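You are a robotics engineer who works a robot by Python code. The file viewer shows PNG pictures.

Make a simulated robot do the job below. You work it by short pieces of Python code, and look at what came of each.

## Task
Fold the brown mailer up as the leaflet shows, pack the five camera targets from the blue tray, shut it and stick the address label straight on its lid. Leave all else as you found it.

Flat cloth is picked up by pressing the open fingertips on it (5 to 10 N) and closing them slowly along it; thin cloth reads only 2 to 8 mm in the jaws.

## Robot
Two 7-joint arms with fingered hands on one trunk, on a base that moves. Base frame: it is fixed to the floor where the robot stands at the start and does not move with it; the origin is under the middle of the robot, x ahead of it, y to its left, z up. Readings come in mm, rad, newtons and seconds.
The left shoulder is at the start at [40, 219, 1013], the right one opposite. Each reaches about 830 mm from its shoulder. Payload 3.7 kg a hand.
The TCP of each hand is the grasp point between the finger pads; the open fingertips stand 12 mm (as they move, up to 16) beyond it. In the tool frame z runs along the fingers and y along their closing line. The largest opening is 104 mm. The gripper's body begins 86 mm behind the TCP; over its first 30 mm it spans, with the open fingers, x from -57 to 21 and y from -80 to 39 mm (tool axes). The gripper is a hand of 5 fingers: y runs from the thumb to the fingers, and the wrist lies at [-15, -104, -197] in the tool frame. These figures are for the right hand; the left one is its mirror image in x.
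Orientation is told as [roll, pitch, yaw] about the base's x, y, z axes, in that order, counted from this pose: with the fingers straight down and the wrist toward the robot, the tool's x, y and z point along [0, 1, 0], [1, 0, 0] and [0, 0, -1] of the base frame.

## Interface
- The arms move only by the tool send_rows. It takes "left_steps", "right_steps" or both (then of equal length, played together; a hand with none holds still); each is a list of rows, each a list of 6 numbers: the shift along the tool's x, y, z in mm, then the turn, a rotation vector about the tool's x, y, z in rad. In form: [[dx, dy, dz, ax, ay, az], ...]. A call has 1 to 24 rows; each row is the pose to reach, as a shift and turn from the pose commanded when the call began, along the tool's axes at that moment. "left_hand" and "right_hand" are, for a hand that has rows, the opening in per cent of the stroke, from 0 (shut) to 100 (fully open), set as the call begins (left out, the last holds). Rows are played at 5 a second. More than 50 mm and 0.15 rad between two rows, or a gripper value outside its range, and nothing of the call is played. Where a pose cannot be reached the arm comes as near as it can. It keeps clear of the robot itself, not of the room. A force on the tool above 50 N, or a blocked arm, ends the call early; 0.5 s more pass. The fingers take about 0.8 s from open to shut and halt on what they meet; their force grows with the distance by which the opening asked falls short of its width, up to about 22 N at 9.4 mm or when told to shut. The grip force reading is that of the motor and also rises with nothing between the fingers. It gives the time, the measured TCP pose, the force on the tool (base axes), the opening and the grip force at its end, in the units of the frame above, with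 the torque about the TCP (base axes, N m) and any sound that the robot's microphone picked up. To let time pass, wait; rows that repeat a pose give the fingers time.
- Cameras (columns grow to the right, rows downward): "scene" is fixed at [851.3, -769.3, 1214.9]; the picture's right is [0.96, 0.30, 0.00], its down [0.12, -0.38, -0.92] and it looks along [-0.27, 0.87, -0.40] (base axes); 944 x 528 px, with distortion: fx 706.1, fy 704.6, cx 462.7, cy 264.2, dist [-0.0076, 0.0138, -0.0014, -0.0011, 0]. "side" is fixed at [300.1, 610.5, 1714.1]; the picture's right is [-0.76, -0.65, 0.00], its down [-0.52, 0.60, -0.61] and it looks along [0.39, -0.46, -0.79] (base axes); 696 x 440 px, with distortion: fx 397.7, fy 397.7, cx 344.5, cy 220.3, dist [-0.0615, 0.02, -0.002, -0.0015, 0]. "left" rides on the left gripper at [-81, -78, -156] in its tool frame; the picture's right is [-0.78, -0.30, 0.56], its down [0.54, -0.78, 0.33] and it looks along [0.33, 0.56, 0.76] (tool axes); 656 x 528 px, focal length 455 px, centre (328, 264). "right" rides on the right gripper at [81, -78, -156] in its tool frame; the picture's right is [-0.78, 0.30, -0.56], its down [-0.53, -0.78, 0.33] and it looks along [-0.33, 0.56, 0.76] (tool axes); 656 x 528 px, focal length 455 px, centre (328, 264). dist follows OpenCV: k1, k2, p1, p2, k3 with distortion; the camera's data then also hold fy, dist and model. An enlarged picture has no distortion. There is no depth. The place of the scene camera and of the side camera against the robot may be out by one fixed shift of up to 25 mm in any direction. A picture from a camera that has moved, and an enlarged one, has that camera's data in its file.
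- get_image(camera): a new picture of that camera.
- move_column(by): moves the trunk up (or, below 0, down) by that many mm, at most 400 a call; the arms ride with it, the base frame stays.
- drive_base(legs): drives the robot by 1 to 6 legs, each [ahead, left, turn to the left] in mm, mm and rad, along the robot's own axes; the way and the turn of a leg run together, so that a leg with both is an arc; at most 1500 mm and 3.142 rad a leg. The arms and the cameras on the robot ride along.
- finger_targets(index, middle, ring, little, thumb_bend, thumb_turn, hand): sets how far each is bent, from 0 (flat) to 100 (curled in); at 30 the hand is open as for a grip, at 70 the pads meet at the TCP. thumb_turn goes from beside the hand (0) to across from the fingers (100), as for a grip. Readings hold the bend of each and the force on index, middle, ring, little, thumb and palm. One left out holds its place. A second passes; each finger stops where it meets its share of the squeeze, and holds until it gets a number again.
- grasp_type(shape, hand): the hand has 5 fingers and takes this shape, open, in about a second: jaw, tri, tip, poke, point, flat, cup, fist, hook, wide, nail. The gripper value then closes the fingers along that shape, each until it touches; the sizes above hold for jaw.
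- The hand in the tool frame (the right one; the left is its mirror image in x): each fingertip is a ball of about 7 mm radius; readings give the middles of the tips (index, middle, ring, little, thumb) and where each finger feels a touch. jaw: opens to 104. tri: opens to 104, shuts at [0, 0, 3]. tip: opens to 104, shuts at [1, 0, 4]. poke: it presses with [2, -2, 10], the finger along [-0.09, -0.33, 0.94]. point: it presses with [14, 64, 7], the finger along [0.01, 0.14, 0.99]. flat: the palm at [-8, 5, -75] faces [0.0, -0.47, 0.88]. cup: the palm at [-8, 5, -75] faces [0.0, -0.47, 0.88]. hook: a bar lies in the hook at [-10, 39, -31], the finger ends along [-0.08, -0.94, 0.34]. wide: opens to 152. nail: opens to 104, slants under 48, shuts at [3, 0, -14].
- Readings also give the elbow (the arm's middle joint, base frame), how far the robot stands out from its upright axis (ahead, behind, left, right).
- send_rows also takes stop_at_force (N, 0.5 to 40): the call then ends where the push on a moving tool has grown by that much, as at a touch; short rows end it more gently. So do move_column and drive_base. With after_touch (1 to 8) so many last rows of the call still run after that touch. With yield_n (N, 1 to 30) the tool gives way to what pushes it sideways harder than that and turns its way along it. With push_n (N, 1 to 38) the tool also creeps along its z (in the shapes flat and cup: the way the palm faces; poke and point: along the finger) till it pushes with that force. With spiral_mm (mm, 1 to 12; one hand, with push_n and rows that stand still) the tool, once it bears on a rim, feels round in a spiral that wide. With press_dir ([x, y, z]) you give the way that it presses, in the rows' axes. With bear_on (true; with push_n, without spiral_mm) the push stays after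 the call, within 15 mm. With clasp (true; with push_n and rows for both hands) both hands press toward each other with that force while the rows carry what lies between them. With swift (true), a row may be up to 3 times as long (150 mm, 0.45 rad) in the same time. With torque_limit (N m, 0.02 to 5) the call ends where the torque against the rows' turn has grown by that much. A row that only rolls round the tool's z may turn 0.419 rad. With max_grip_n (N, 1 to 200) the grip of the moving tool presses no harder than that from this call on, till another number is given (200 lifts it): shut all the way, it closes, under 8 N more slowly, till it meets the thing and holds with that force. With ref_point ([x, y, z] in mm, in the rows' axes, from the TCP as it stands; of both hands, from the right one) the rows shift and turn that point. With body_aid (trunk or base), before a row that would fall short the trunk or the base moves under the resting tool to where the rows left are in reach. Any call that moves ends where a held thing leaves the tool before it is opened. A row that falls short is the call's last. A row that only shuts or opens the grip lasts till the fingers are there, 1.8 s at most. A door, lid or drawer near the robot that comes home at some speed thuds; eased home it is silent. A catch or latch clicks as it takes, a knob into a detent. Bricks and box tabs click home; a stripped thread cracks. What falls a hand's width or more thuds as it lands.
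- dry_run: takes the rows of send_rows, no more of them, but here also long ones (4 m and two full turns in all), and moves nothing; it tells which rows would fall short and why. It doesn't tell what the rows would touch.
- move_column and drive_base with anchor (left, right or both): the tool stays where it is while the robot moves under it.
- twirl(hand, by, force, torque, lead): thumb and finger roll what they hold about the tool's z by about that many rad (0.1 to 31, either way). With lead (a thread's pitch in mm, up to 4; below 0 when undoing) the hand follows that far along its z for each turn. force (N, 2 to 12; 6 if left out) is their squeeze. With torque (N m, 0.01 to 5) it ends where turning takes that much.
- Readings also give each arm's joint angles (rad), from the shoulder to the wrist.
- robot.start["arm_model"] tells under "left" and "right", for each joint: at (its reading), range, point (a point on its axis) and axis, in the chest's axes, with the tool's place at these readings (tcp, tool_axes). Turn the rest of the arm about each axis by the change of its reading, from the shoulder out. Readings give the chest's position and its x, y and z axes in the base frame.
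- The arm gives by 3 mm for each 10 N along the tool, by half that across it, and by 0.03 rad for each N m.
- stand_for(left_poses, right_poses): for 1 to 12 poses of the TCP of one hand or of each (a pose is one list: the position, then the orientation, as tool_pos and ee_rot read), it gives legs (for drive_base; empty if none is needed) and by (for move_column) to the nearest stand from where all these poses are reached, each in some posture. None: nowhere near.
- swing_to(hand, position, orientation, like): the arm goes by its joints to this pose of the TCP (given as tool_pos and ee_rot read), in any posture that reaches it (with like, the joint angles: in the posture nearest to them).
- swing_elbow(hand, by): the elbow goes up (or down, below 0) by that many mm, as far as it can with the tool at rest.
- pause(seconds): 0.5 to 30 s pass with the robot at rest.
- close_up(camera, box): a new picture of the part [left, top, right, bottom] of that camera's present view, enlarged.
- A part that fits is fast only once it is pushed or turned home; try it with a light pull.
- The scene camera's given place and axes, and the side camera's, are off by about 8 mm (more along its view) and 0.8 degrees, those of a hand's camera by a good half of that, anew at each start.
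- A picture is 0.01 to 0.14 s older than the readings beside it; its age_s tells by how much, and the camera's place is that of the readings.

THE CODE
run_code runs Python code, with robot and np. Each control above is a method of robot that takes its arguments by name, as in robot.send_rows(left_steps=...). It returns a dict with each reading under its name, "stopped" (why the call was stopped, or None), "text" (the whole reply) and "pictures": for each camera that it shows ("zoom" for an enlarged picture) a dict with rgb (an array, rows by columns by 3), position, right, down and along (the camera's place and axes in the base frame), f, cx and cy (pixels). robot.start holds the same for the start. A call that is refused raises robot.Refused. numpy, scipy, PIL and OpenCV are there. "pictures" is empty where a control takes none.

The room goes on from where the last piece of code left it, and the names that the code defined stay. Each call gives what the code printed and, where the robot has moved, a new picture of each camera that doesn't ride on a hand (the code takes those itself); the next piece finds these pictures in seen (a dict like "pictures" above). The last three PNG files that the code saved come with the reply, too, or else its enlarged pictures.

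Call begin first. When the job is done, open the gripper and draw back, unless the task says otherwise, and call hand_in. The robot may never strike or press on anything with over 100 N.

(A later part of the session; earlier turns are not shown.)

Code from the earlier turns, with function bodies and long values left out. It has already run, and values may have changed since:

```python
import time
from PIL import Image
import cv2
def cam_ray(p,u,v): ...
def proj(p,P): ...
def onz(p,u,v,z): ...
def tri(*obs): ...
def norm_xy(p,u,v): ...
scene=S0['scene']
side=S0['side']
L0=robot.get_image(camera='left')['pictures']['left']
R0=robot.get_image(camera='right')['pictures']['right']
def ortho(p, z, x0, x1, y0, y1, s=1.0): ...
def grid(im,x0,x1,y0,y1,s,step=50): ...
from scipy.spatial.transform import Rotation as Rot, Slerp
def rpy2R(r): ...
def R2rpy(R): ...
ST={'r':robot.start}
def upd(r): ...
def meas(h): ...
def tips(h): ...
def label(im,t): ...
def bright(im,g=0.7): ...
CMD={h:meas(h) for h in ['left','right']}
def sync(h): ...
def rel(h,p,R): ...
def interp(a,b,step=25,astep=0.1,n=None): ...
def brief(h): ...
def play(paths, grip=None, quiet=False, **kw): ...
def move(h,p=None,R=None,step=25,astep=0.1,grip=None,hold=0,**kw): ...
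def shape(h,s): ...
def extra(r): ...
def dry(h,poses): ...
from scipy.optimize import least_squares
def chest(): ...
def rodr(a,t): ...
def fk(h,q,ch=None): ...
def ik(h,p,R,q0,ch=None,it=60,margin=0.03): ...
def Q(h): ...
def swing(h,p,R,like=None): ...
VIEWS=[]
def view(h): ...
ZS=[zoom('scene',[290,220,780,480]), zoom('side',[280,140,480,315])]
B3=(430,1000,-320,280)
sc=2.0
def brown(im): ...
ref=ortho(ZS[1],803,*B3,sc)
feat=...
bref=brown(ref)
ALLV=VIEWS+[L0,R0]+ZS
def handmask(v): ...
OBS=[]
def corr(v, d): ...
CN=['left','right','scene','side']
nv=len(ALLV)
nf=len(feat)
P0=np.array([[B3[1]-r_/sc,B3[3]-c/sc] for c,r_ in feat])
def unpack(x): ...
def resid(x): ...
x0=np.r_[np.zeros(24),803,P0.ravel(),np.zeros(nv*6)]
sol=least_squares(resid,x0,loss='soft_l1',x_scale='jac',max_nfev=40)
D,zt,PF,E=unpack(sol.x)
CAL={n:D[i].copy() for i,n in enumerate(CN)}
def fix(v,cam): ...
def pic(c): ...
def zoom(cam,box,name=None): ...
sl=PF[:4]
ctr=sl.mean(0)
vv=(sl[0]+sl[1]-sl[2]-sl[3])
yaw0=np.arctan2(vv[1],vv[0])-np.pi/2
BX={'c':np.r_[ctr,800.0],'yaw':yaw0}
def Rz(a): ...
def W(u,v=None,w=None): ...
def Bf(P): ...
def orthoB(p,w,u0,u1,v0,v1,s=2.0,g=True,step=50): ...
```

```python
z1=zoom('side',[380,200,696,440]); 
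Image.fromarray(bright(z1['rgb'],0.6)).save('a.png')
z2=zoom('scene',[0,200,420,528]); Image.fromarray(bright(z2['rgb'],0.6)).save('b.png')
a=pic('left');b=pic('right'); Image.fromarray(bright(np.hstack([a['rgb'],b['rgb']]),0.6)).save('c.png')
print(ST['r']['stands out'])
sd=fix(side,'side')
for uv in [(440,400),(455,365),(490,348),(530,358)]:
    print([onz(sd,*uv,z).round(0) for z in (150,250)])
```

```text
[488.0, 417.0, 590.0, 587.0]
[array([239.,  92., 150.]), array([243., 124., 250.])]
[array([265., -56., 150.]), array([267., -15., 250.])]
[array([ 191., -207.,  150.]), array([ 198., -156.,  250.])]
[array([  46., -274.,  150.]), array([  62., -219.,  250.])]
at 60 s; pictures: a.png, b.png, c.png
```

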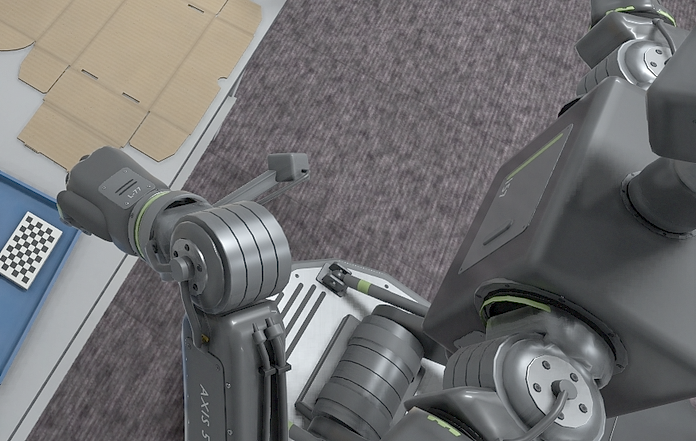

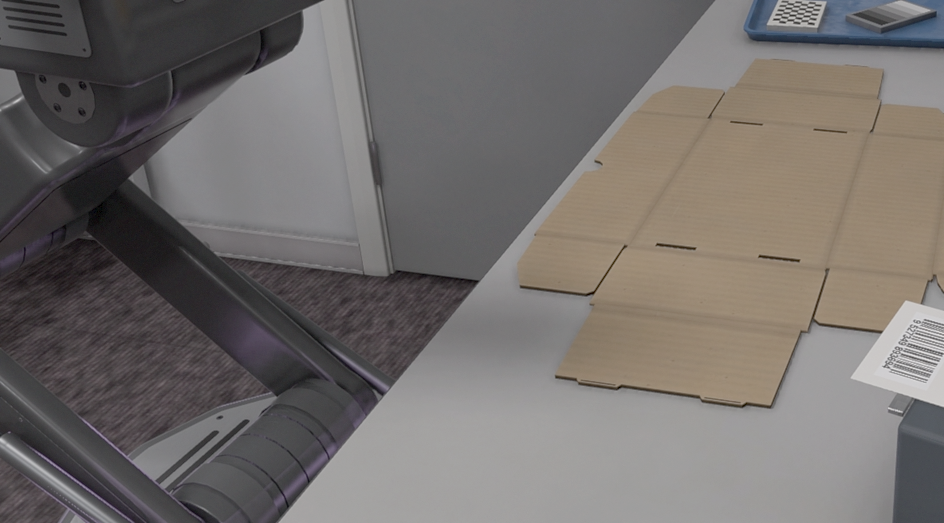

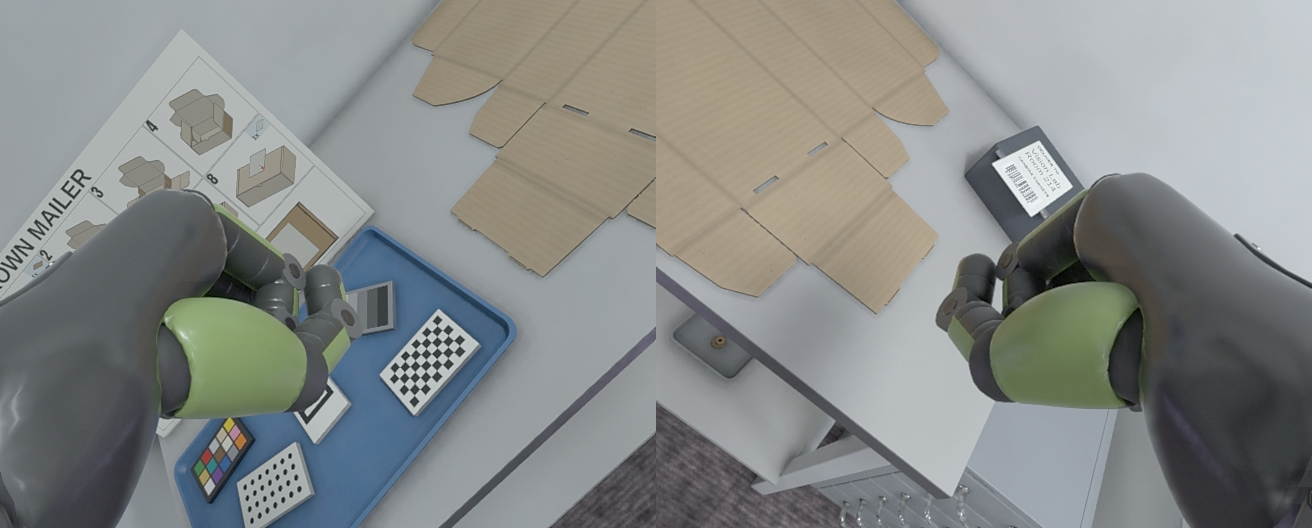

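```python
r=upd(robot.drive_base(legs=[[105,-70,0],[0,0,0.099]])); print(extra(r), r['stopped']); print(r['robot x, y, heading'],r['chest position'])
sync('left');sync('right'); print(brief('left'));print(brief('right'))
# blank model
def panel_defs():
    P={}
    # name: parent, hinge point(u,v), hinge axis (so that + angle folds up), outline
    P['base']=(None,None,None,[(-71.5,-115.5),(71.5,-115.5),(71.5,115.5),(-71.5,115.5)])
    P['front']=('base',(-71.5,0),(0,1),[(-71.5,-112.5),(-71.5,112.5),(-143.5,112.5),(-143.5,11),(-136,8),(-133,0),(-136,-8),(-143.5,-11),(-143.5,-112.5)])
    P['back']=('base',(71.5,0),(0,-1),[(71.5,-112.5),(71.5,112.5),(143.5,112.5),(143.5,-112.5)])
    P['lid']=('back',(143.5,0),(0,-1),[(143.5,-104.5),(143.5,104.5),(283,104.5),(283,-104.5)])
    P['tuck']=('lid',(283,0),(0,-1),[(283,-99.5),(283,99.5),(330,99.5),(343,95),(349,82),(349,-82),(343,-95),(330,-99.5)])
    for n,s in (('L',1),('R',-1)):
        P['fe'+n]=('front',(0,s*112.5),(s,0),[(-74.5,s*112.5),(-74.5,s*175),(-79,s*179.5),(-126,s*179.5),(-139,s*154),(-141.5,s*112.5)])
        P['be'+n]=('back',(0,s*112.5),(s,0),[(74.5,s*112.5),(74.5,s*175),(79,s*179.5),(126,s*179.5),(139,s*154),(141.5,s*112.5)])
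        P['dust'+n]=('lid',(0,s*104.5),(s,0),[(146,s*104.5),(149,s*119),(160,s*135),(180,s*153),(204,s*168),(253.5,s*168),(276,s*104.5)])
        P['side'+n]=('base',(0,s*115.5),(s,0),[(-72.5,s*115.5),(-72.5,s*188.5),(72.5,s*188.5),(72.5,s*115.5)])
        P['strip'+n]=('side'+n,(0,s*188.5),(s,0),[(-68.5,s*188.5),(-68.5,s*195),(68.5,s*195),(68.5,s*188.5)])
        P['in'+n]=('strip'+n,(0,s*195),(s,0),[(-68.3,s*195),(-65,s*265.5),(-50,s*265.5),(-49,s*268.5),(-26,s*268.5),(-25,s*265.5),(25,s*265.5),(26,s*268.5),(49,s*268.5),(50,s*265.5),(65,s*265.5),(68.3,s*195)])
    return P
PD=panel_defs(); ANG={k:0.0 for k in PD}
def ptf(n,A=None):
    A=ANG if A is None else A
    par,hp,ax,_=PD[n]
    if par is None: return np.eye(3),np.zeros(3)
    R,t=ptf(par,A); h=np.array([hp[0],hp[1],1.4]); Ri=rodr(np.array([ax[0],ax[1],0.]),np.radians(A[n]))
    return R@Ri,t+R@(h-Ri@h)
def pp(n,u,v,w=1.4,A=None):
    R,t=ptf(n,A); return R@np.array([u,v,w],float)+t
def overlay(p,A=None,names=None,g=0.8,col=(0,255,255),w=1.4):
    im=np.ascontiguousarray(bright(p['rgb'],g))
    for n in (names or PD):
        pts=W(np.array([pp(n,u,v,w,A) for u,v in PD[n][3]]))
        if (((pts-p['position'])@p['along'])<20).any(): continue
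        cv2.polylines(im,[np.round(proj(p,pts)*8).astype(np.int32)],True,col,1,cv2.LINE_AA,3)
    return im
def save(im,n='a.png'): Image.fromarray(im).save(n)
a=pic('left');b=pic('right'); save(np.hstack([overlay(a,w=2.8),overlay(b,w=2.8)]))
```

```text
None
[104.2, -67.8, 0.098] [103.1, -69.7, 1017.4]
L p=[ 495.4  311.1 1059.1] rpy=[-0.005 -0.098 -0.1  ] F=[-0.6  0.4  0. ] w=0.1 ff=[0.0, 0.0, 0.1, 0.0, 0.0, 0.1]
R p=[ 582.3 -358.  1042. ] rpy=[ 0.    -0.098  0.398] F=[ 0.5  0.4 -1. ] w=96.0 ff=[0.0, 0.0, 0.1, 0.0, 0.0, 0.1]
at 62 s; pictures: scene, side, a.png
```

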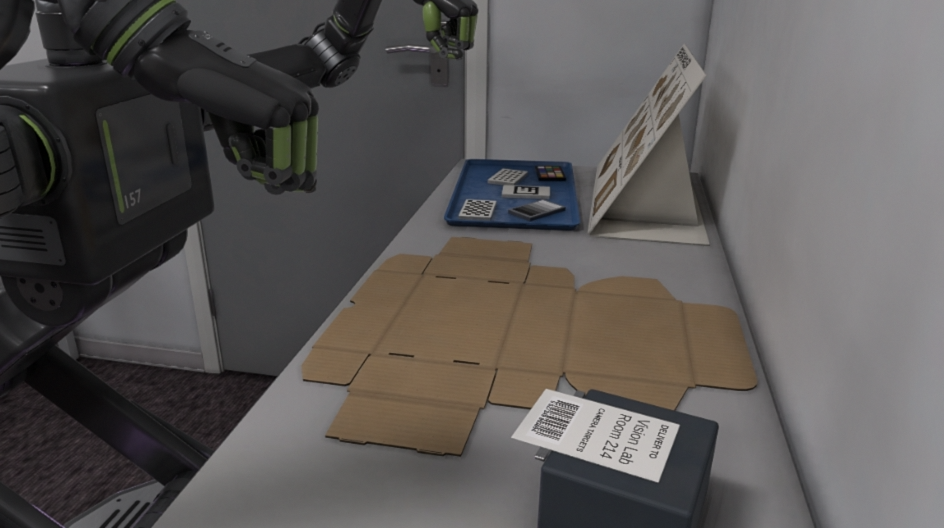

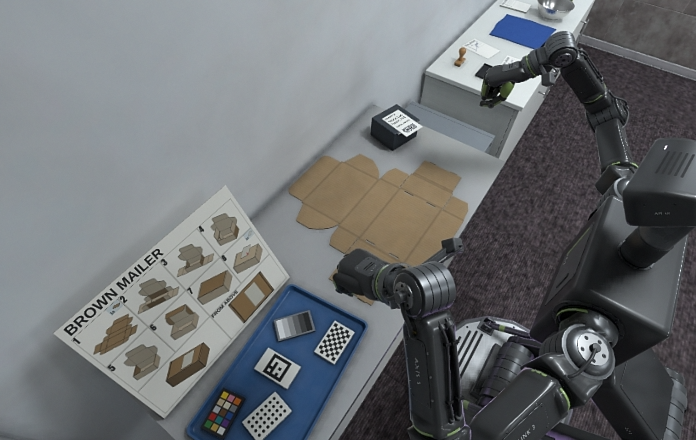

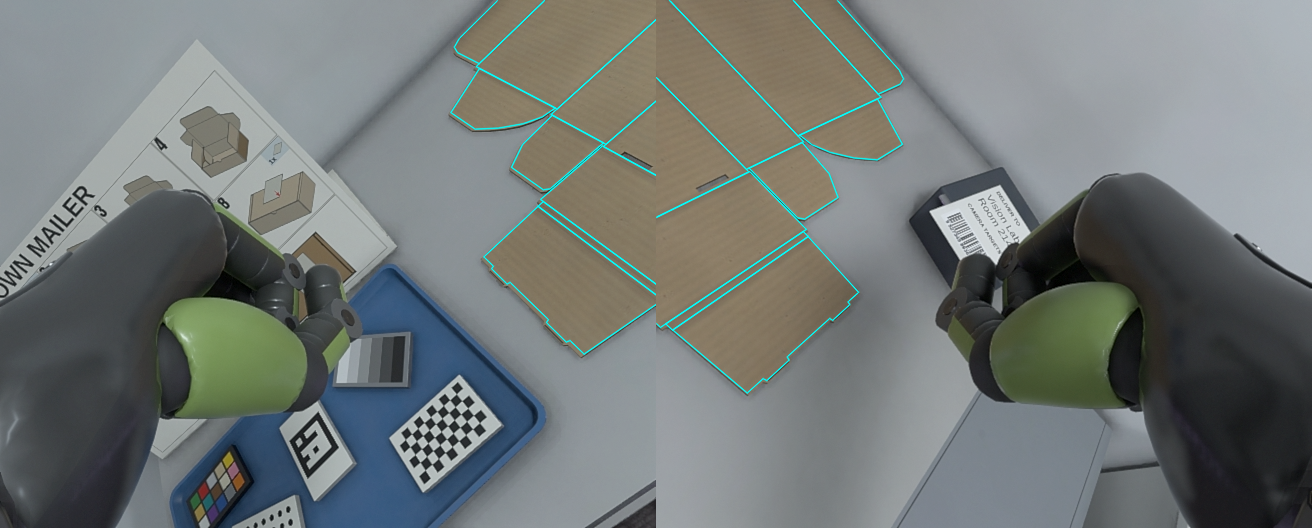

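```python
TY=yaw0; TC=BX['c'].copy()
def T(u,v=None,w=None):
    P=np.array(u,float) if v is None else np.array([u,v,w],float)
    return P@Rz(TY).T+TC
def Tf(P): return (np.array(P,float)-TC)@Rz(TY)
def RT(yaw=0,pitch=0,roll=0,base=None):
    b=BX['yaw'] if base is None else base
    return rpy2R((np.radians(roll),np.radians(pitch),np.radians(yaw)+b))
def tipl(h,i=0): return np.array(ST['r'][h+'_fingertips'][i],float)
def brief(h):
    r=ST['r']; p,R=meas(h); F=np.array(r[h+'_wrist_force'])@Rz(BX['yaw'])
    return f"{h[0].upper()} tcp={Bf(p).round(1)} idx={Bf(tips(h)[0]).round(1)} th={Bf(tips(h)[4]).round(1)} F={F.round(1)} w={r[h+'_grip_width']} ff={r[h+'_finger forces']}"
def chk(h,poses):
    q=Q(h); cur=CMD[h]; out=[]
    for P in poses:
        for a in interp(cur,P,60,0.3): q,e1,e2=ik(h,*a,q)
        cur=P; pts=fk(h,q)[2]
        print(' q',q.round(2),'err',round(e1,1),round(e2,3),'elbow',Tf(pts[3]).round(0),'wrist',Tf(pts[5]).round(0))
shape('left','jaw'); move('left',grip=100)
Rh=RT(-80)
ps=[(W(25,0,120),Rh),(W(25,0,25),Rh),(W(-35,0,15),Rh)]
chk('left',ps); print(dry('left',ps))
```

```text
L tcp=[-81.4 354.6 258.9] idx=[-25.7 338.1 260.7] th=[-139.   366.2  251.1] F=[-0.2 -0.1 -0.3] w=97.9 ff=[0.0, 0.0, 0.0, 0.0, 0.0, 0.1] err [-0.6 -1.8 -0.2] 0.002
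 q [ 1.51  0.28 -1.11  1.25  1.65 -1.39 -0.45] err 0.0 0.0 elbow [-161.  308.  207.] wrist [ 22. 106. 317.]
 q [ 1.34  0.32 -1.17  1.31  1.57 -1.25 -0.5 ] err 0.0 0.0 elbow [-169.  318.  155.] wrist [ 22. 106. 222.]
 q [ 1.29  0.43 -1.2   1.61  1.5  -1.21 -0.3 ] err 0.0 0.0 elbow [-183.  351.  142.] wrist [-38. 106. 212.]
every row is in reach
left fingertips at the last pose, as now bent (base frame): [[586.0, -97.0, 812.0], [603.0, -93.0, 811.0], [619.0, -89.0, 815.0], [633.0, -84.0, 834.0], [560.0, 17.0, 813.0]]
at 65 s; pictures: scene, side
```

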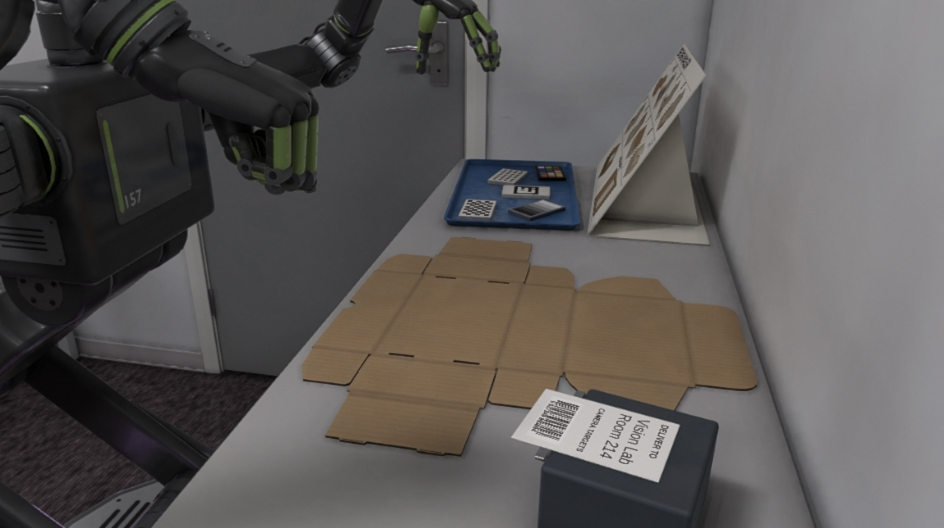

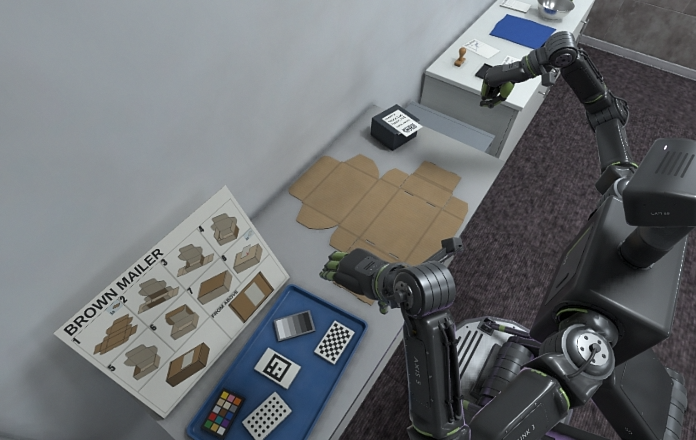

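```python
move('left',W(25,0,120),Rh,step=35)
move('left',W(25,0,25),Rh,step=25)
move('left',W(25,0,5),Rh,step=1.5,stop_at_force=3)
r=upd(robot.pause(seconds=1)); print(r['text'])
print(Bf(tips('left')))
```

```text
L tcp=[ 23.1  -1.6 119.2] idx=[ 27.9 -59.3 115.1] th=[ 12.9  56.9 117.4] F=[-0.7  0.5 -0.5] w=97.9 ff=[0.0, 0.1, 0.1, 0.0, 0.1, 0.0] err [-1.8 -1.8 -0.8] 0.006
L tcp=[26.7 -1.4 22.6] idx=[ 31.5 -59.1  18.5] th=[16.5 57.  20.8] F=[-0.3  0.4 -0.5] w=97.9 ff=[0.1, 0.1, 0.0, 0.0, 0.0, 0.1] err [ 1.8 -1.3 -2.4] 0.004
  >> stopped in row 10 (left hand): the force on the tool changed by as much as was asked; the commanded pose now lies on the row's line, as far along as the tool got
STOPPED stopped in row 10 (left hand): the force on the tool changed by as much as was asked; the commanded pose now lies on the row's line, as far along as the tool got
L tcp=[24.  -0.9 15.1] idx=[ 28.9 -58.6  11.1] th=[13.8 57.6 13.2] F=[0.6 0.4 1.3] w=97.5 ff=[0.0, 1.0, 0.1, 0.1, 0.0, 0.1] err [0. 0. 0.] 0.0
time_s: 75.9
left_tool_pos: [635.9, -34.3, 815.3]
left_ee_rot: [0.003, -0.003, -1.299]
left_wrist_force: [0.5, 0.6, 2.2]
left_mean force: [-0.35, 0.53, 1.25]
left_wrist_torque: [-0.07, -0.04, 0.01]
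left_grip_width: 97.9
left_grasp_force: 0.1
left_shape: jaw
left_bend: [30.0, 30.0, 30.0, 30.0, 35.0, 97.0]
left_finger forces: [0.0, 1.7, 0.0, 0.1, 0.0, 0.0]
left_fingertips: [[-5.1, 57.7, 3.9], [11.0, 58.3, 4.4], [28.2, 59.0, -0.7], [42.9, 57.7, -19.6], [0.0, -59.3, 2.0]]
left_touch: [-, [8.9, 62.2, 12.7], -, -, -]
left_joint angles: [1.326, 0.332, -1.175, 1.326, 1.564, -1.234, -0.504]
left_elbow: [408.2, 264.9, 951.8]
right_tool_pos: [581.8, -359.4, 1041.4]
right_ee_rot: [0.001, -0.098, 0.398]
right_wrist_force: [-0.8, 0.9, -0.3]
right_mean force: [-0.07, 0.18, 0.07]
right_wrist_torque: [0.01, 0.0, 0.05]
right_grip_width: 96.0
right_grasp_force: 0.0
right_shape: fist
right_bend: [100.0, 100.0, 100.0, 100.0, 85.0, 84.0]
right_finger forces: [0.1, 0.0, 0.0, 0.0, 0.0, 0.0]
right_fingertips: [[6.1, -5.1, -57.7], [-9.4, -7.7, -56.0], [-25.0, -9.2, -62.9], [-36.7, -9.5, -66.2], [20.2, 17.0, -18.5]]
right_joint angles: [1.604, 1.237, -0.852, 1.855, 1.557, -1.58, 0.318]
right_elbow: [311.5, -566.7, 1033.5]
trunk travel left (down, up): [-253.0, 218.0]
robot x, y, heading: [104.2, -67.8, 0.098]
stands out: [599.0, 418.0, 380.0, 588.0]
chest position: [105.5, -71.6, 1017.5]
chest axes: [[0.9952, 0.0983, -0.0014], [-0.0983, 0.9952, 0.0014], [0.0015, -0.0013, 1.0]]
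[[ 30.007 -59.     11.558]
 [ 45.972 -56.823  11.108]
 [ 63.019 -54.542  16.262]
 [ 77.21  -50.687  35.202]
 [ 14.902  57.138  13.122]]
at 76 s; pictures: scene, side
```

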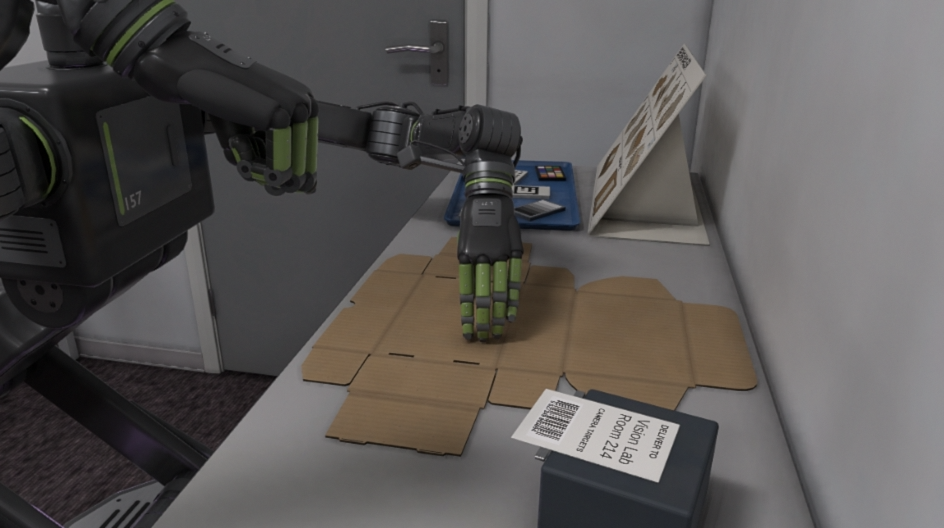

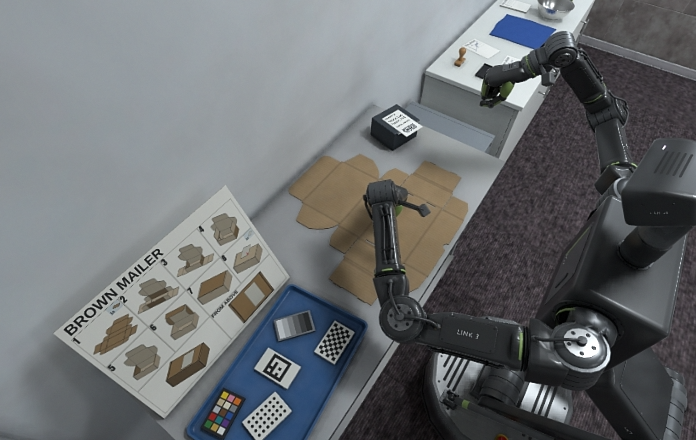

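```python
Rh=RT(-80,1.0)
move('left',CMD['left'][0]+[0,0,-3],Rh,step=1,hold=2)
move('left',CMD['left'][0]+Rz(TY)@[-20,0,0],step=4)
move('left',CMD['left'][0]+Rz(TY)@[-42,0,0],step=5,hold=2)
z=zoom('scene',[230,200,780,500]); save(overlay(z,w=2.8))
```

```text
L tcp=[25.1 -1.6 15. ] idx=[ 30.  -59.3  10.8] th=[14.9 56.9 13.3] F=[-0.3  0.8  4.8] w=97.9 ff=[0.0, 4.9, 0.0, 0.0, 0.0, 0.1] err [ 1.1 -0.6  2.9] 0.014
L tcp=[ 4.8 -3.4 15.3] idx=[ 10.  -61.   11.1] th=[-5.6 54.7 15.2] F=[2.3 0.5 6.1] w=97.9 ff=[0.0, 6.5, 0.0, 0.0, 0.1, 0.0] err [ 1.  -2.4  3.2] 0.013
L tcp=[-35.2  -2.   14.9] idx=[-30.  -59.7  10.4] th=[-45.6  56.5  13.2] F=[1.7 0.6 3.9] w=97.6 ff=[0.0, 4.7, 0.0, 0.0, 0.0, 0.0] err [ 2.9 -0.9  2.8] 0.009
at 84 s; pictures: scene, side, a.png
```

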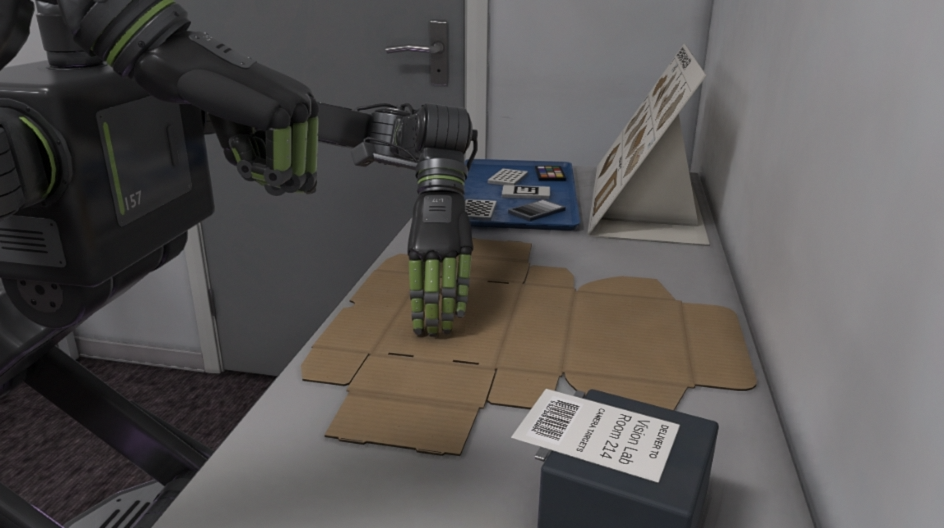

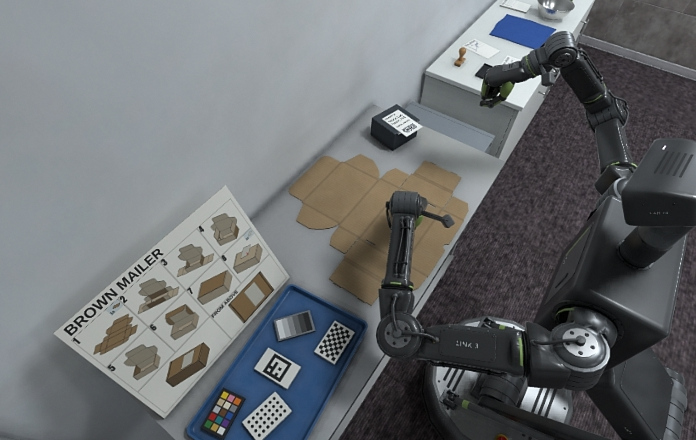

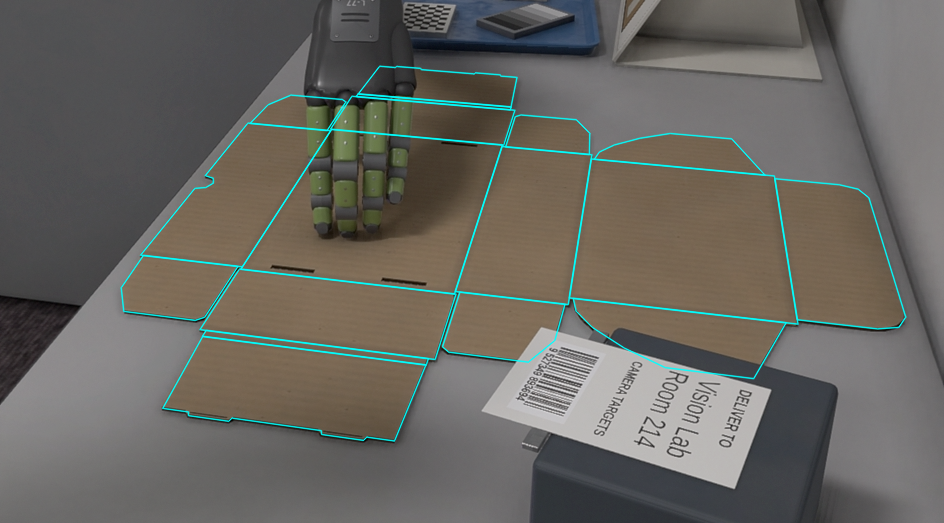

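```python
def tip_to(h,P,R=None,i=0,loc=None,**kw):
    R=CMD[h][1] if R is None else R; loc=tipl(h,i) if loc is None else np.array(loc,float)
    return move(h,np.array(P)-R@loc,R,**kw)
def up(h,d,**kw): return move(h,CMD[h][0]+[0,0,d],**kw)
def shift(h,du,dv,dw,**kw): return move(h,CMD[h][0]+Rz(BX['yaw'])@[du,dv,dw],**kw)
up('left',40,step=15)
shape('left','flat'); print(ST['r']['left_fingertips'])
Rh=RT(-70,-8)
tip_to('left',W(20,0,50),Rh,i=1)
print(Bf(tips('left')))
tip_to('left',W(20,0,20),i=1,step=15)
tip_to('left',W(20,0,3),i=1,step=1.5,stop_at_force=3)
up('left',-2.5,step=1,hold=3); print(ST['r'].get('left_touch'),ST['r']['left_fingertips'])
shift('left',-15,0,0,step=3,hold=2)
z=zoom('scene',[230,200,780,500]); save(overlay(z,w=2.8))
```

```text
L tcp=[-39.4  -0.9  51.3] idx=[-34.2 -58.5  46.3] th=[-49.8  57.6  50.2] F=[ 0.3  0.2 -0.2] w=97.6 ff=[0.1, 0.0, 0.0, 0.0, 0.0, 0.0] err [-1.4 -0.2 -0.8] 0.006
[[-10.8, 94.6, -20.5], [9.6, 102.4, -14.6], [32.1, 90.7, -17.2], [54.6, 73.0, -33.4], [-48.0, 53.0, -43.7]]
L tcp=[-23.2  91.4  19.1] idx=[-2.5  3.5 53.4] th=[-45.1  31.8  74. ] F=[-0.  -0.3  0.9] w=0.0 ff=[0.0, 0.0, 0.0, 0.1, 0.1, 0.0] err [-0.3  1.3 -2.2] 0.007
[[ -2.469   3.47   53.365]
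 [ 21.94   -0.565  53.748]
 [ 39.244  15.17   56.824]
 [ 52.164  44.901  64.732]
 [-45.122  31.807  74.032]]
L tcp=[-25.   94.7 -15.7] idx=[-4.2  6.6 18.1] th=[-46.7  34.9  39.1] F=[0.  0.  0.2] w=0.0 ff=[0.0, 0.0, 0.2, 0.1, 0.0, 0.0] err [ 0.2  2.7 -1.6] 0.006
  >> stopped in row 12 (left hand): the force on the tool changed by as much as was asked; the commanded pose now lies on the row's line, as far along as the tool got
STOPPED stopped in row 12 (left hand): the force on the tool changed by as much as was asked; the commanded pose now lies on the row's line, as far along as the tool got
L tcp=[-22.5  92.4 -27.1] idx=[-3.2  4.1  9. ] th=[-44.8  33.1  28.1] F=[-0.5 -0.3  1.7] w=0.0 ff=[1.1, 0.9, 0.0, 0.1, 0.0, 0.0] err [0. 0. 0.] 0.0
L tcp=[-22.   92.2 -26.7] idx=[-2.8  4.2  9.2] th=[-44.1  32.9  28.5] F=[-0.4  0.   5. ] w=0.0 ff=[0.9, 3.9, 0.0, 0.1, 0.1, 0.0] err [ 0.5 -0.1  2.9] 0.011
[[-12.2, 92.4, -15.0], [11.3, 105.1, -12.0], None, None, None] [[-12.1, 93.8, -21.7], [11.5, 105.0, -17.5], [32.8, 97.4, -24.0], [55.0, 75.3, -37.3], [-41.0, 56.1, -47.2]]
L tcp=[-40.8  91.4 -28.2] idx=[-21.3   1.5  11.3] th=[-62.4  31.7  26.8] F=[ 0.3 -1.1  2.5] w=96.3 ff=[0.1, 1.8, 0.1, 0.0, 0.0, 0.0] err [-3.2 -1.3  1.4] 0.012
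at 97 s; pictures: scene, side, a.png
```

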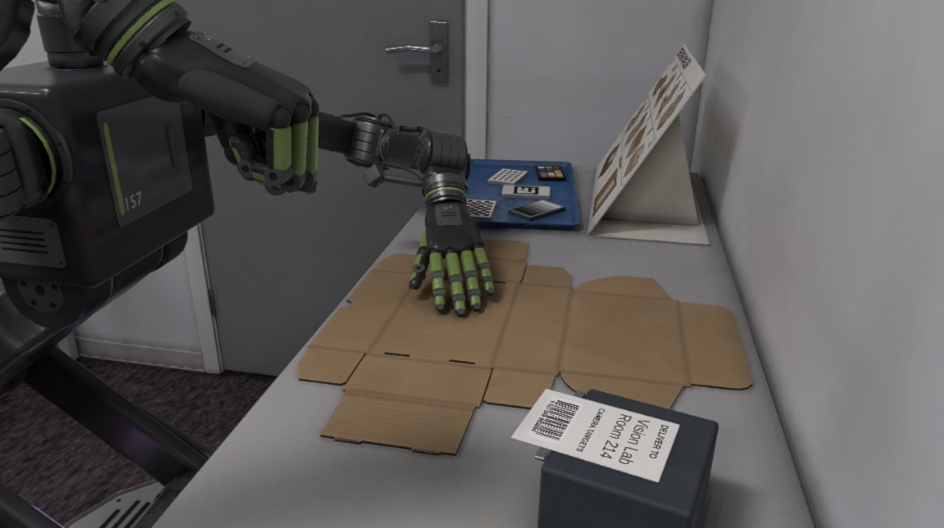

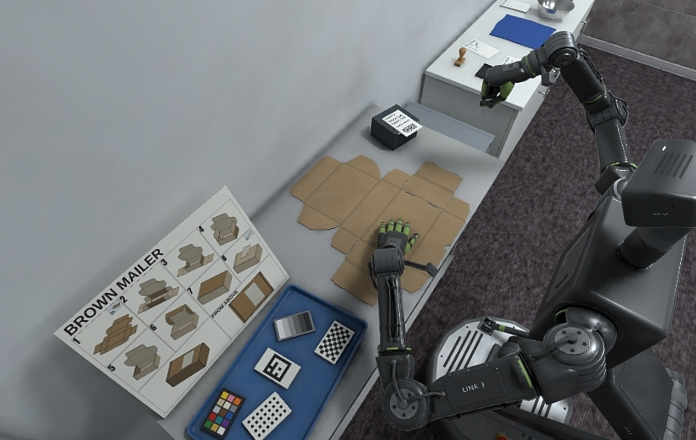

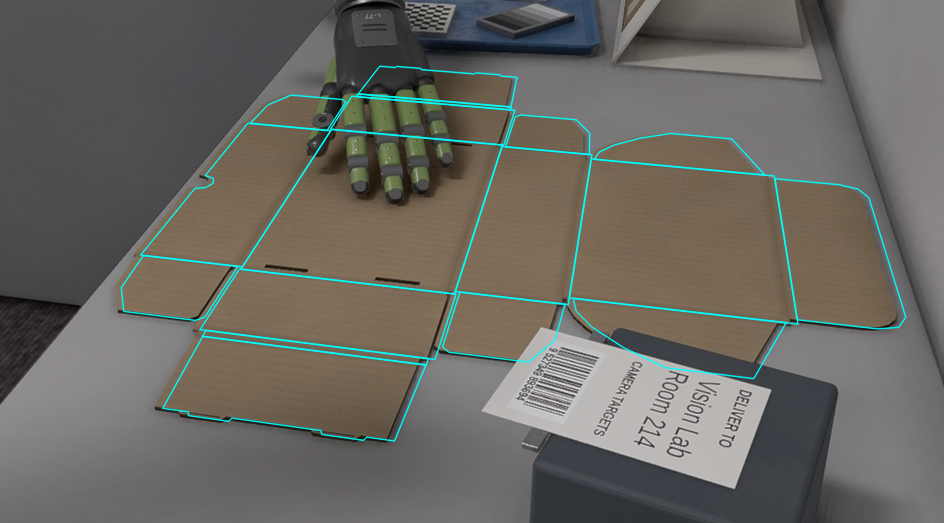

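```python
up('left',-1,step=1,hold=1,quiet=True)
shift('left',-58,0,0,step=4,hold=2); print(Bf(tips('left')))
z=zoom('scene',[200,200,750,500])
def fitpose(obs,free=('u','v','yaw')):
    pass
BX['c']=T(-62,0,0)
save(overlay(z,w=2.8))
```

```text
L tcp=[-98.   92.9 -28.3] idx=[-76.2   4.3  11.6] th=[-119.5   33.7   27.2] F=[1.3 0.7 5.1] w=96.3 ff=[0.0, 5.1, 0.0, 0.0, 0.0, 0.0] err [-2.6  0.3  2.3] 0.019
[[ -76.158    4.317   11.571]
 [ -52.706    1.288    7.542]
 [ -34.467   17.881   10.824]
 [ -22.412   48.138   20.329]
 [-119.499   33.652   27.18 ]]
at 102 s; pictures: scene, side, a.png
```

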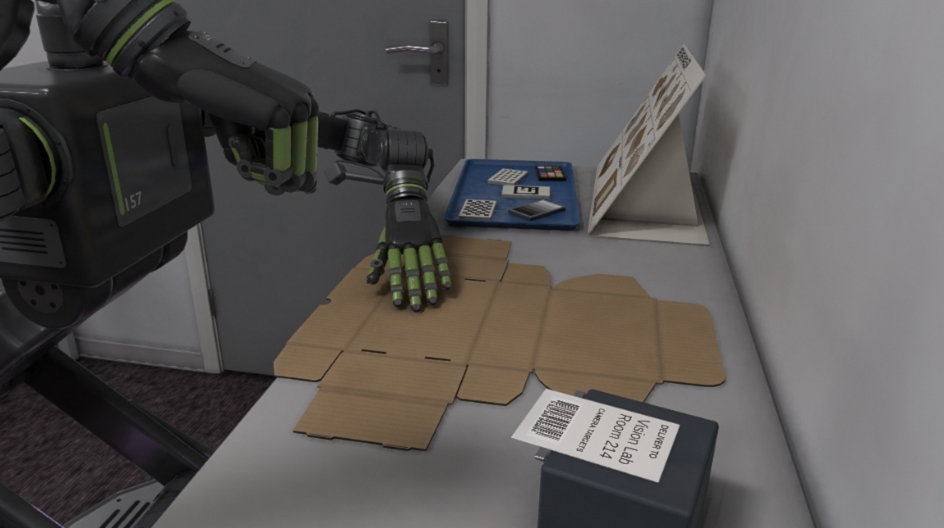

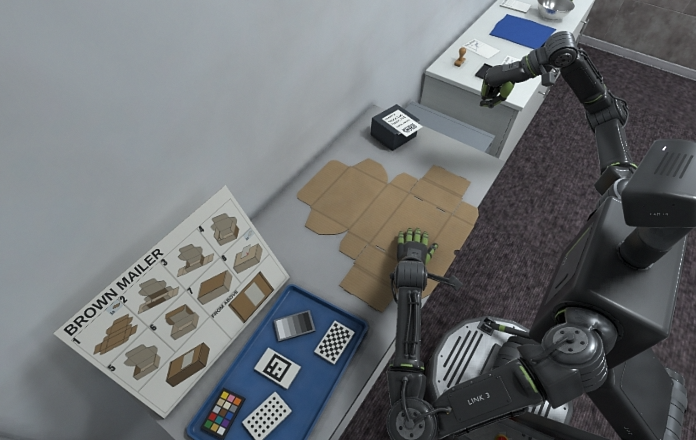

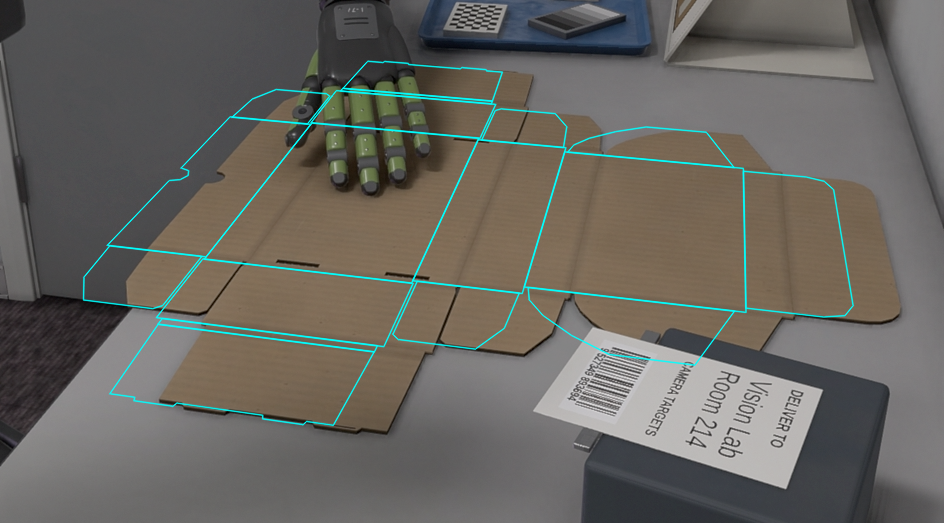

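```python
from scipy.ndimage import map_coordinates
from matplotlib.path import Path as MPath
```

```text
Traceback (most recent call last):
  File "code22", line 3, in <module>
    from matplotlib.path import Path as MPath
ModuleNotFoundError: No module named 'matplotlib'
at 102 s; pictures: none, as the robot has not moved
```

```python
from scipy.ndimage import map_coordinates
def _samples():
    S={}
    for n,(par,hp,ax,ol) in PD.items():
        ol=np.array(ol,float); pts=[];tn=[];wt=[]
        for a,b in zip(ol,np.roll(ol,-1,0)):
            L=np.linalg.norm(b-a); k=max(1,int(L/7))
            for i in range(k):
                P=a+(b-a)*(i+.5)/k; crease=False
                for m,(p2,h2,a2,o2) in PD.items():
                    if p2 is not None and (m==n or p2==n):
                        d=P-np.array(h2); 
                        if abs(d[0]*a2[1]-d[1]*a2[0])<0.6: crease=True
                pts.append([P[0],P[1],1.4]); tn.append(list((b-a)/L)+[0]); wt.append(0.35 if crease else 1.0)
        S[n]=(np.array(pts),np.array(tn),np.array(wt))
    return S
SM=_samples()
BB={n:(np.array(d[3]).min(0),np.array(d[3]).max(0)) for n,d in PD.items()}
def prep(p,mm=1.2):
    im=p['rgb'].astype(np.float32)+6; dist=np.linalg.norm(W(0,0,30)-p['position']); sg=max(1.0,mm*p['f']/dist)
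    lg=np.log(im.mean(2)); ch=(im[...,0]-im[...,2])/im.sum(2)*5
    g=[]
    for c in (lg,ch):
        c=cv2.GaussianBlur(c,(0,0),sg); g+=[cv2.Sobel(c,cv2.CV_32F,1,0)/8*sg*2.5,cv2.Sobel(c,cv2.CV_32F,0,1)/8*sg*2.5]
    br=((im[...,0]-im[...,2])/im.sum(2)>0.06)&(im[...,0]>im[...,1]*1.05)
    k=int(sg*4)|1; near=cv2.dilate(cv2.erode(br.astype(np.uint8),np.ones((3,3),np.uint8)),np.ones((k+4,k+4),np.uint8))
    return np.dstack(g)*near[...,None]
def score(views,G,A,c,yaw,names=None):
    Rw=Rz(yaw); TF={n:ptf(n,A) for n in PD}; TF={n:(Rw@R,Rw@t+c) for n,(R,t) in TF.items()}
    names=names or list(PD)
    P=np.vstack([SM[n][0]@TF[n][0].T+TF[n][1] for n in names]); Tn=np.vstack([SM[n][1]@TF[n][0].T for n in names]); wt=np.concatenate([SM[n][2] for n in names])
    tot=0
    for p,g in zip(views,G):
        o=np.array(p['position']); vis=((P-o)@p['along'])>30
        for n,(R,t) in TF.items():
            ol=(o-t)@R; Pl=(P-t)@R; d=Pl-ol
            s=(1.4-ol[2])/np.where(abs(d[:,2])<1e-6,1e-6,d[:,2]); X=ol[:2]+s[:,None]*d[:,:2]
            vis&=~((s>0)&(abs(Pl[:,2]-1.4)>2)&(s<1)&(X>BB[n][0]+1).all(1)&(X<BB[n][1]-1).all(1))
        a=proj(p,P); b=proj(p,P+Tn); d=b-a; ln=np.linalg.norm(d,axis=1)+1e-9; nx,ny=-d[:,1]/ln,d[:,0]/ln
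        s=cv2.remap(g,a[:,0:1].astype(np.float32),a[:,1:2].astype(np.float32),cv2.INTER_LINEAR)[:,0]
        e=np.hypot(s[:,0]*nx+s[:,1]*ny,s[:,2]*nx+s[:,3]*ny)
        tot+=(np.tanh(e/0.35)*wt*vis).sum()
    return tot
def fit(views,free=(),pose=True,ra=15,rp=8,apply=True,names=None):
    A=dict(ANG); x=np.r_[0.,0,0]; c0=BX['c'].copy(); y0=BX['yaw']
    def f(A,x): return score(views,G,A,c0+Rz(y0)@[x[0],x[1],0],y0+np.radians(x[2]),names)
    for mm,k in ((3.0,1.0),(1.8,0.35),(1.0,0.12)):
        G=[prep(p,mm) for p in views]
        for rep in range(2):
            if pose:
                for i,r_ in enumerate((rp,rp,rp/3)):
                    ds=np.linspace(-1,1,11)*r_*k; sc_=[f(A,x+np.eye(3)[i]*d) for d in ds]; x[i]+=ds[int(np.argmax(sc_))]
            for n in free:
                ds=np.linspace(-1,1,max(11,int(ra*k/1.5)|1))*ra*k
                if n.startswith('roll'):
                    s_=n[-1]; mk=lambda d:{**A,'strip'+s_:A['strip'+s_]+d/2,'in'+s_:A['in'+s_]+d/2}
                else: mk=lambda d:{**A,n:A[n]+d}
                sc_=[f(mk(d),x) for d in ds]; A=mk(ds[int(np.argmax(sc_))])
    if apply:
        ANG.update(A); BX['c']=c0+Rz(y0)@[x[0],x[1],0]; BX['yaw']=y0+np.radians(x[2])
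    print('pose',Tf(BX['c']).round(1),round(np.degrees(BX['yaw']-TY),1),{n:round(float(a),1) for n,a in A.items() if abs(a)>0.01},'score',round(f(A,x)))
    return A
def two(zs=1.0):
    c=W(30,0,50); a=proj(fix(scene,'scene'),c)[0]; b=proj(fix(side,'side'),c)[0]
    hw=290*zs; z1=zoom('scene',[max(0,a[0]-hw),max(0,a[1]-hw*.56),min(944,a[0]+hw),min(528,a[1]+hw*.56)])
    hw=125*zs; z2=zoom('side',[b[0]-hw,b[1]-hw*.63,b[0]+hw,b[1]+hw*.63]); return [z1,z2]
def show(vs,ov=True,n='a.png',h=None):
    ims=[overlay(v) if ov else bright(v['rgb'],.8) for v in vs]; h=h or max(i.shape[0] for i in ims)
    save(np.hstack([i if i.shape[0]==h else cv2.resize(i,(int(i.shape[1]*h/i.shape[0]),h),interpolation=cv2.INTER_CUBIC) for i in ims]),n)
BX['c']=T(-33,0,0); t0=time.time(); vs=two(); fit(vs); print(time.time()-t0); show(vs)
```

```text
pose [-32.7   1.    0. ] 0.0 {} score 554
7.248876571655273
at 102 s; pictures: a.png
```

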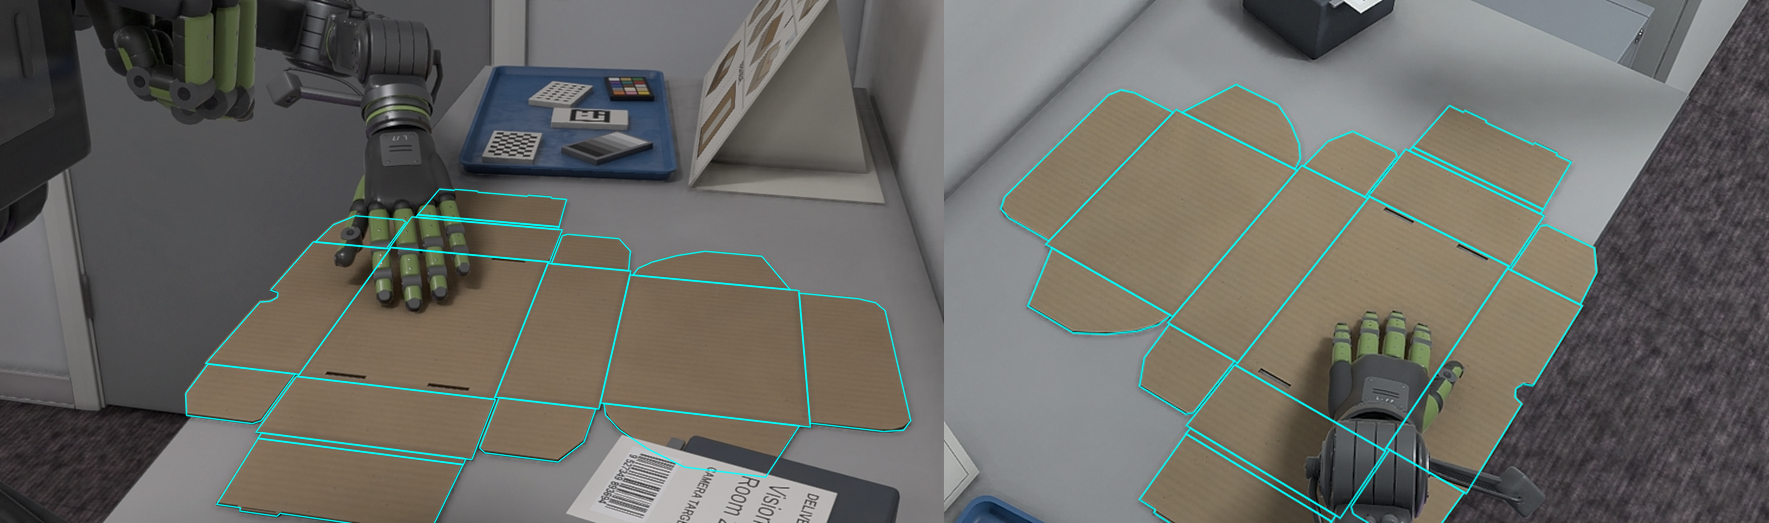

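```python
up('left',15,step=8,quiet=True)
Rh=RT(-60,-15)
tip_to('left',W(35,0,22),Rh,i=1,step=15)
tip_to('left',W(35,0,0),i=1,step=1.5,stop_at_force=3)
up('left',-5,step=1.5,hold=2); print(ST['r'].get('left_touch'))
shift('left',-45,0,0,step=5,hold=2); print(Bf(tips('left')))
BX['c']=T(-62,1,0); vs=two(); fit(vs,rp=16); show(vs)
```

```text
L tcp=[-19.4  78.7 -19.5] idx=[15.2 -1.7 28.1] th=[-33.2  20.8  39.7] F=[-0.9  0.2  0. ] w=96.3 ff=[0.0, 0.0, 0.0, 0.0, 0.1, 0.0] err [-0.2  1.4 -0.5] 0.018
  >> stopped in row 17 (left hand): the force on the tool changed by as much as was asked; the commanded pose now lies on the row's line, as far along as the tool got
STOPPED stopped in row 17 (left hand): the force on the tool changed by as much as was asked; the commanded pose now lies on the row's line, as far along as the tool got
L tcp=[-23.   79.9 -38.1] idx=[11.1 -1.7 10.4] th=[-37.5  22.7  21.7] F=[ 0.3 -0.1  2. ] w=0.1 ff=[0.1, 1.9, 0.0, 0.0, 0.0, 0.1] err [0. 0. 0.] 0.0
L tcp=[-23.5  78.7 -40.7] idx=[10.4 -2.1  9.1] th=[-38.1  22.   19.5] F=[ 0.9 -1.7  6. ] w=0.1 ff=[0.5, 4.3, 0.5, 0.0, 0.0, 0.0] err [-0.4 -1.2  2.4] 0.007
[[-12.7, 94.7, -19.6], [11.4, 106.0, -16.0], [33.0, 96.4, -19.1], None, None]
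L tcp=[-68.5  79.6 -40.2] idx=[-35.6  -0.8   8.6] th=[-82.8  23.   20.2] F=[ 1.7 -0.4  5.3] w=96.2 ff=[0.2, 5.4, 0.1, 0.1, 0.0, 0.0] err [-0.5 -0.4  2.9] 0.01
[[-35.576  -0.836   8.56 ]
 [-10.156   1.775   7.45 ]
 [  3.408  20.863   8.501]
 [ 10.557  53.689  16.055]
 [-82.832  22.964  20.176]]
pose [-49.4   2.3   0. ] 0.0 {} score 542
at 112 s; pictures: scene, side, a.png
```

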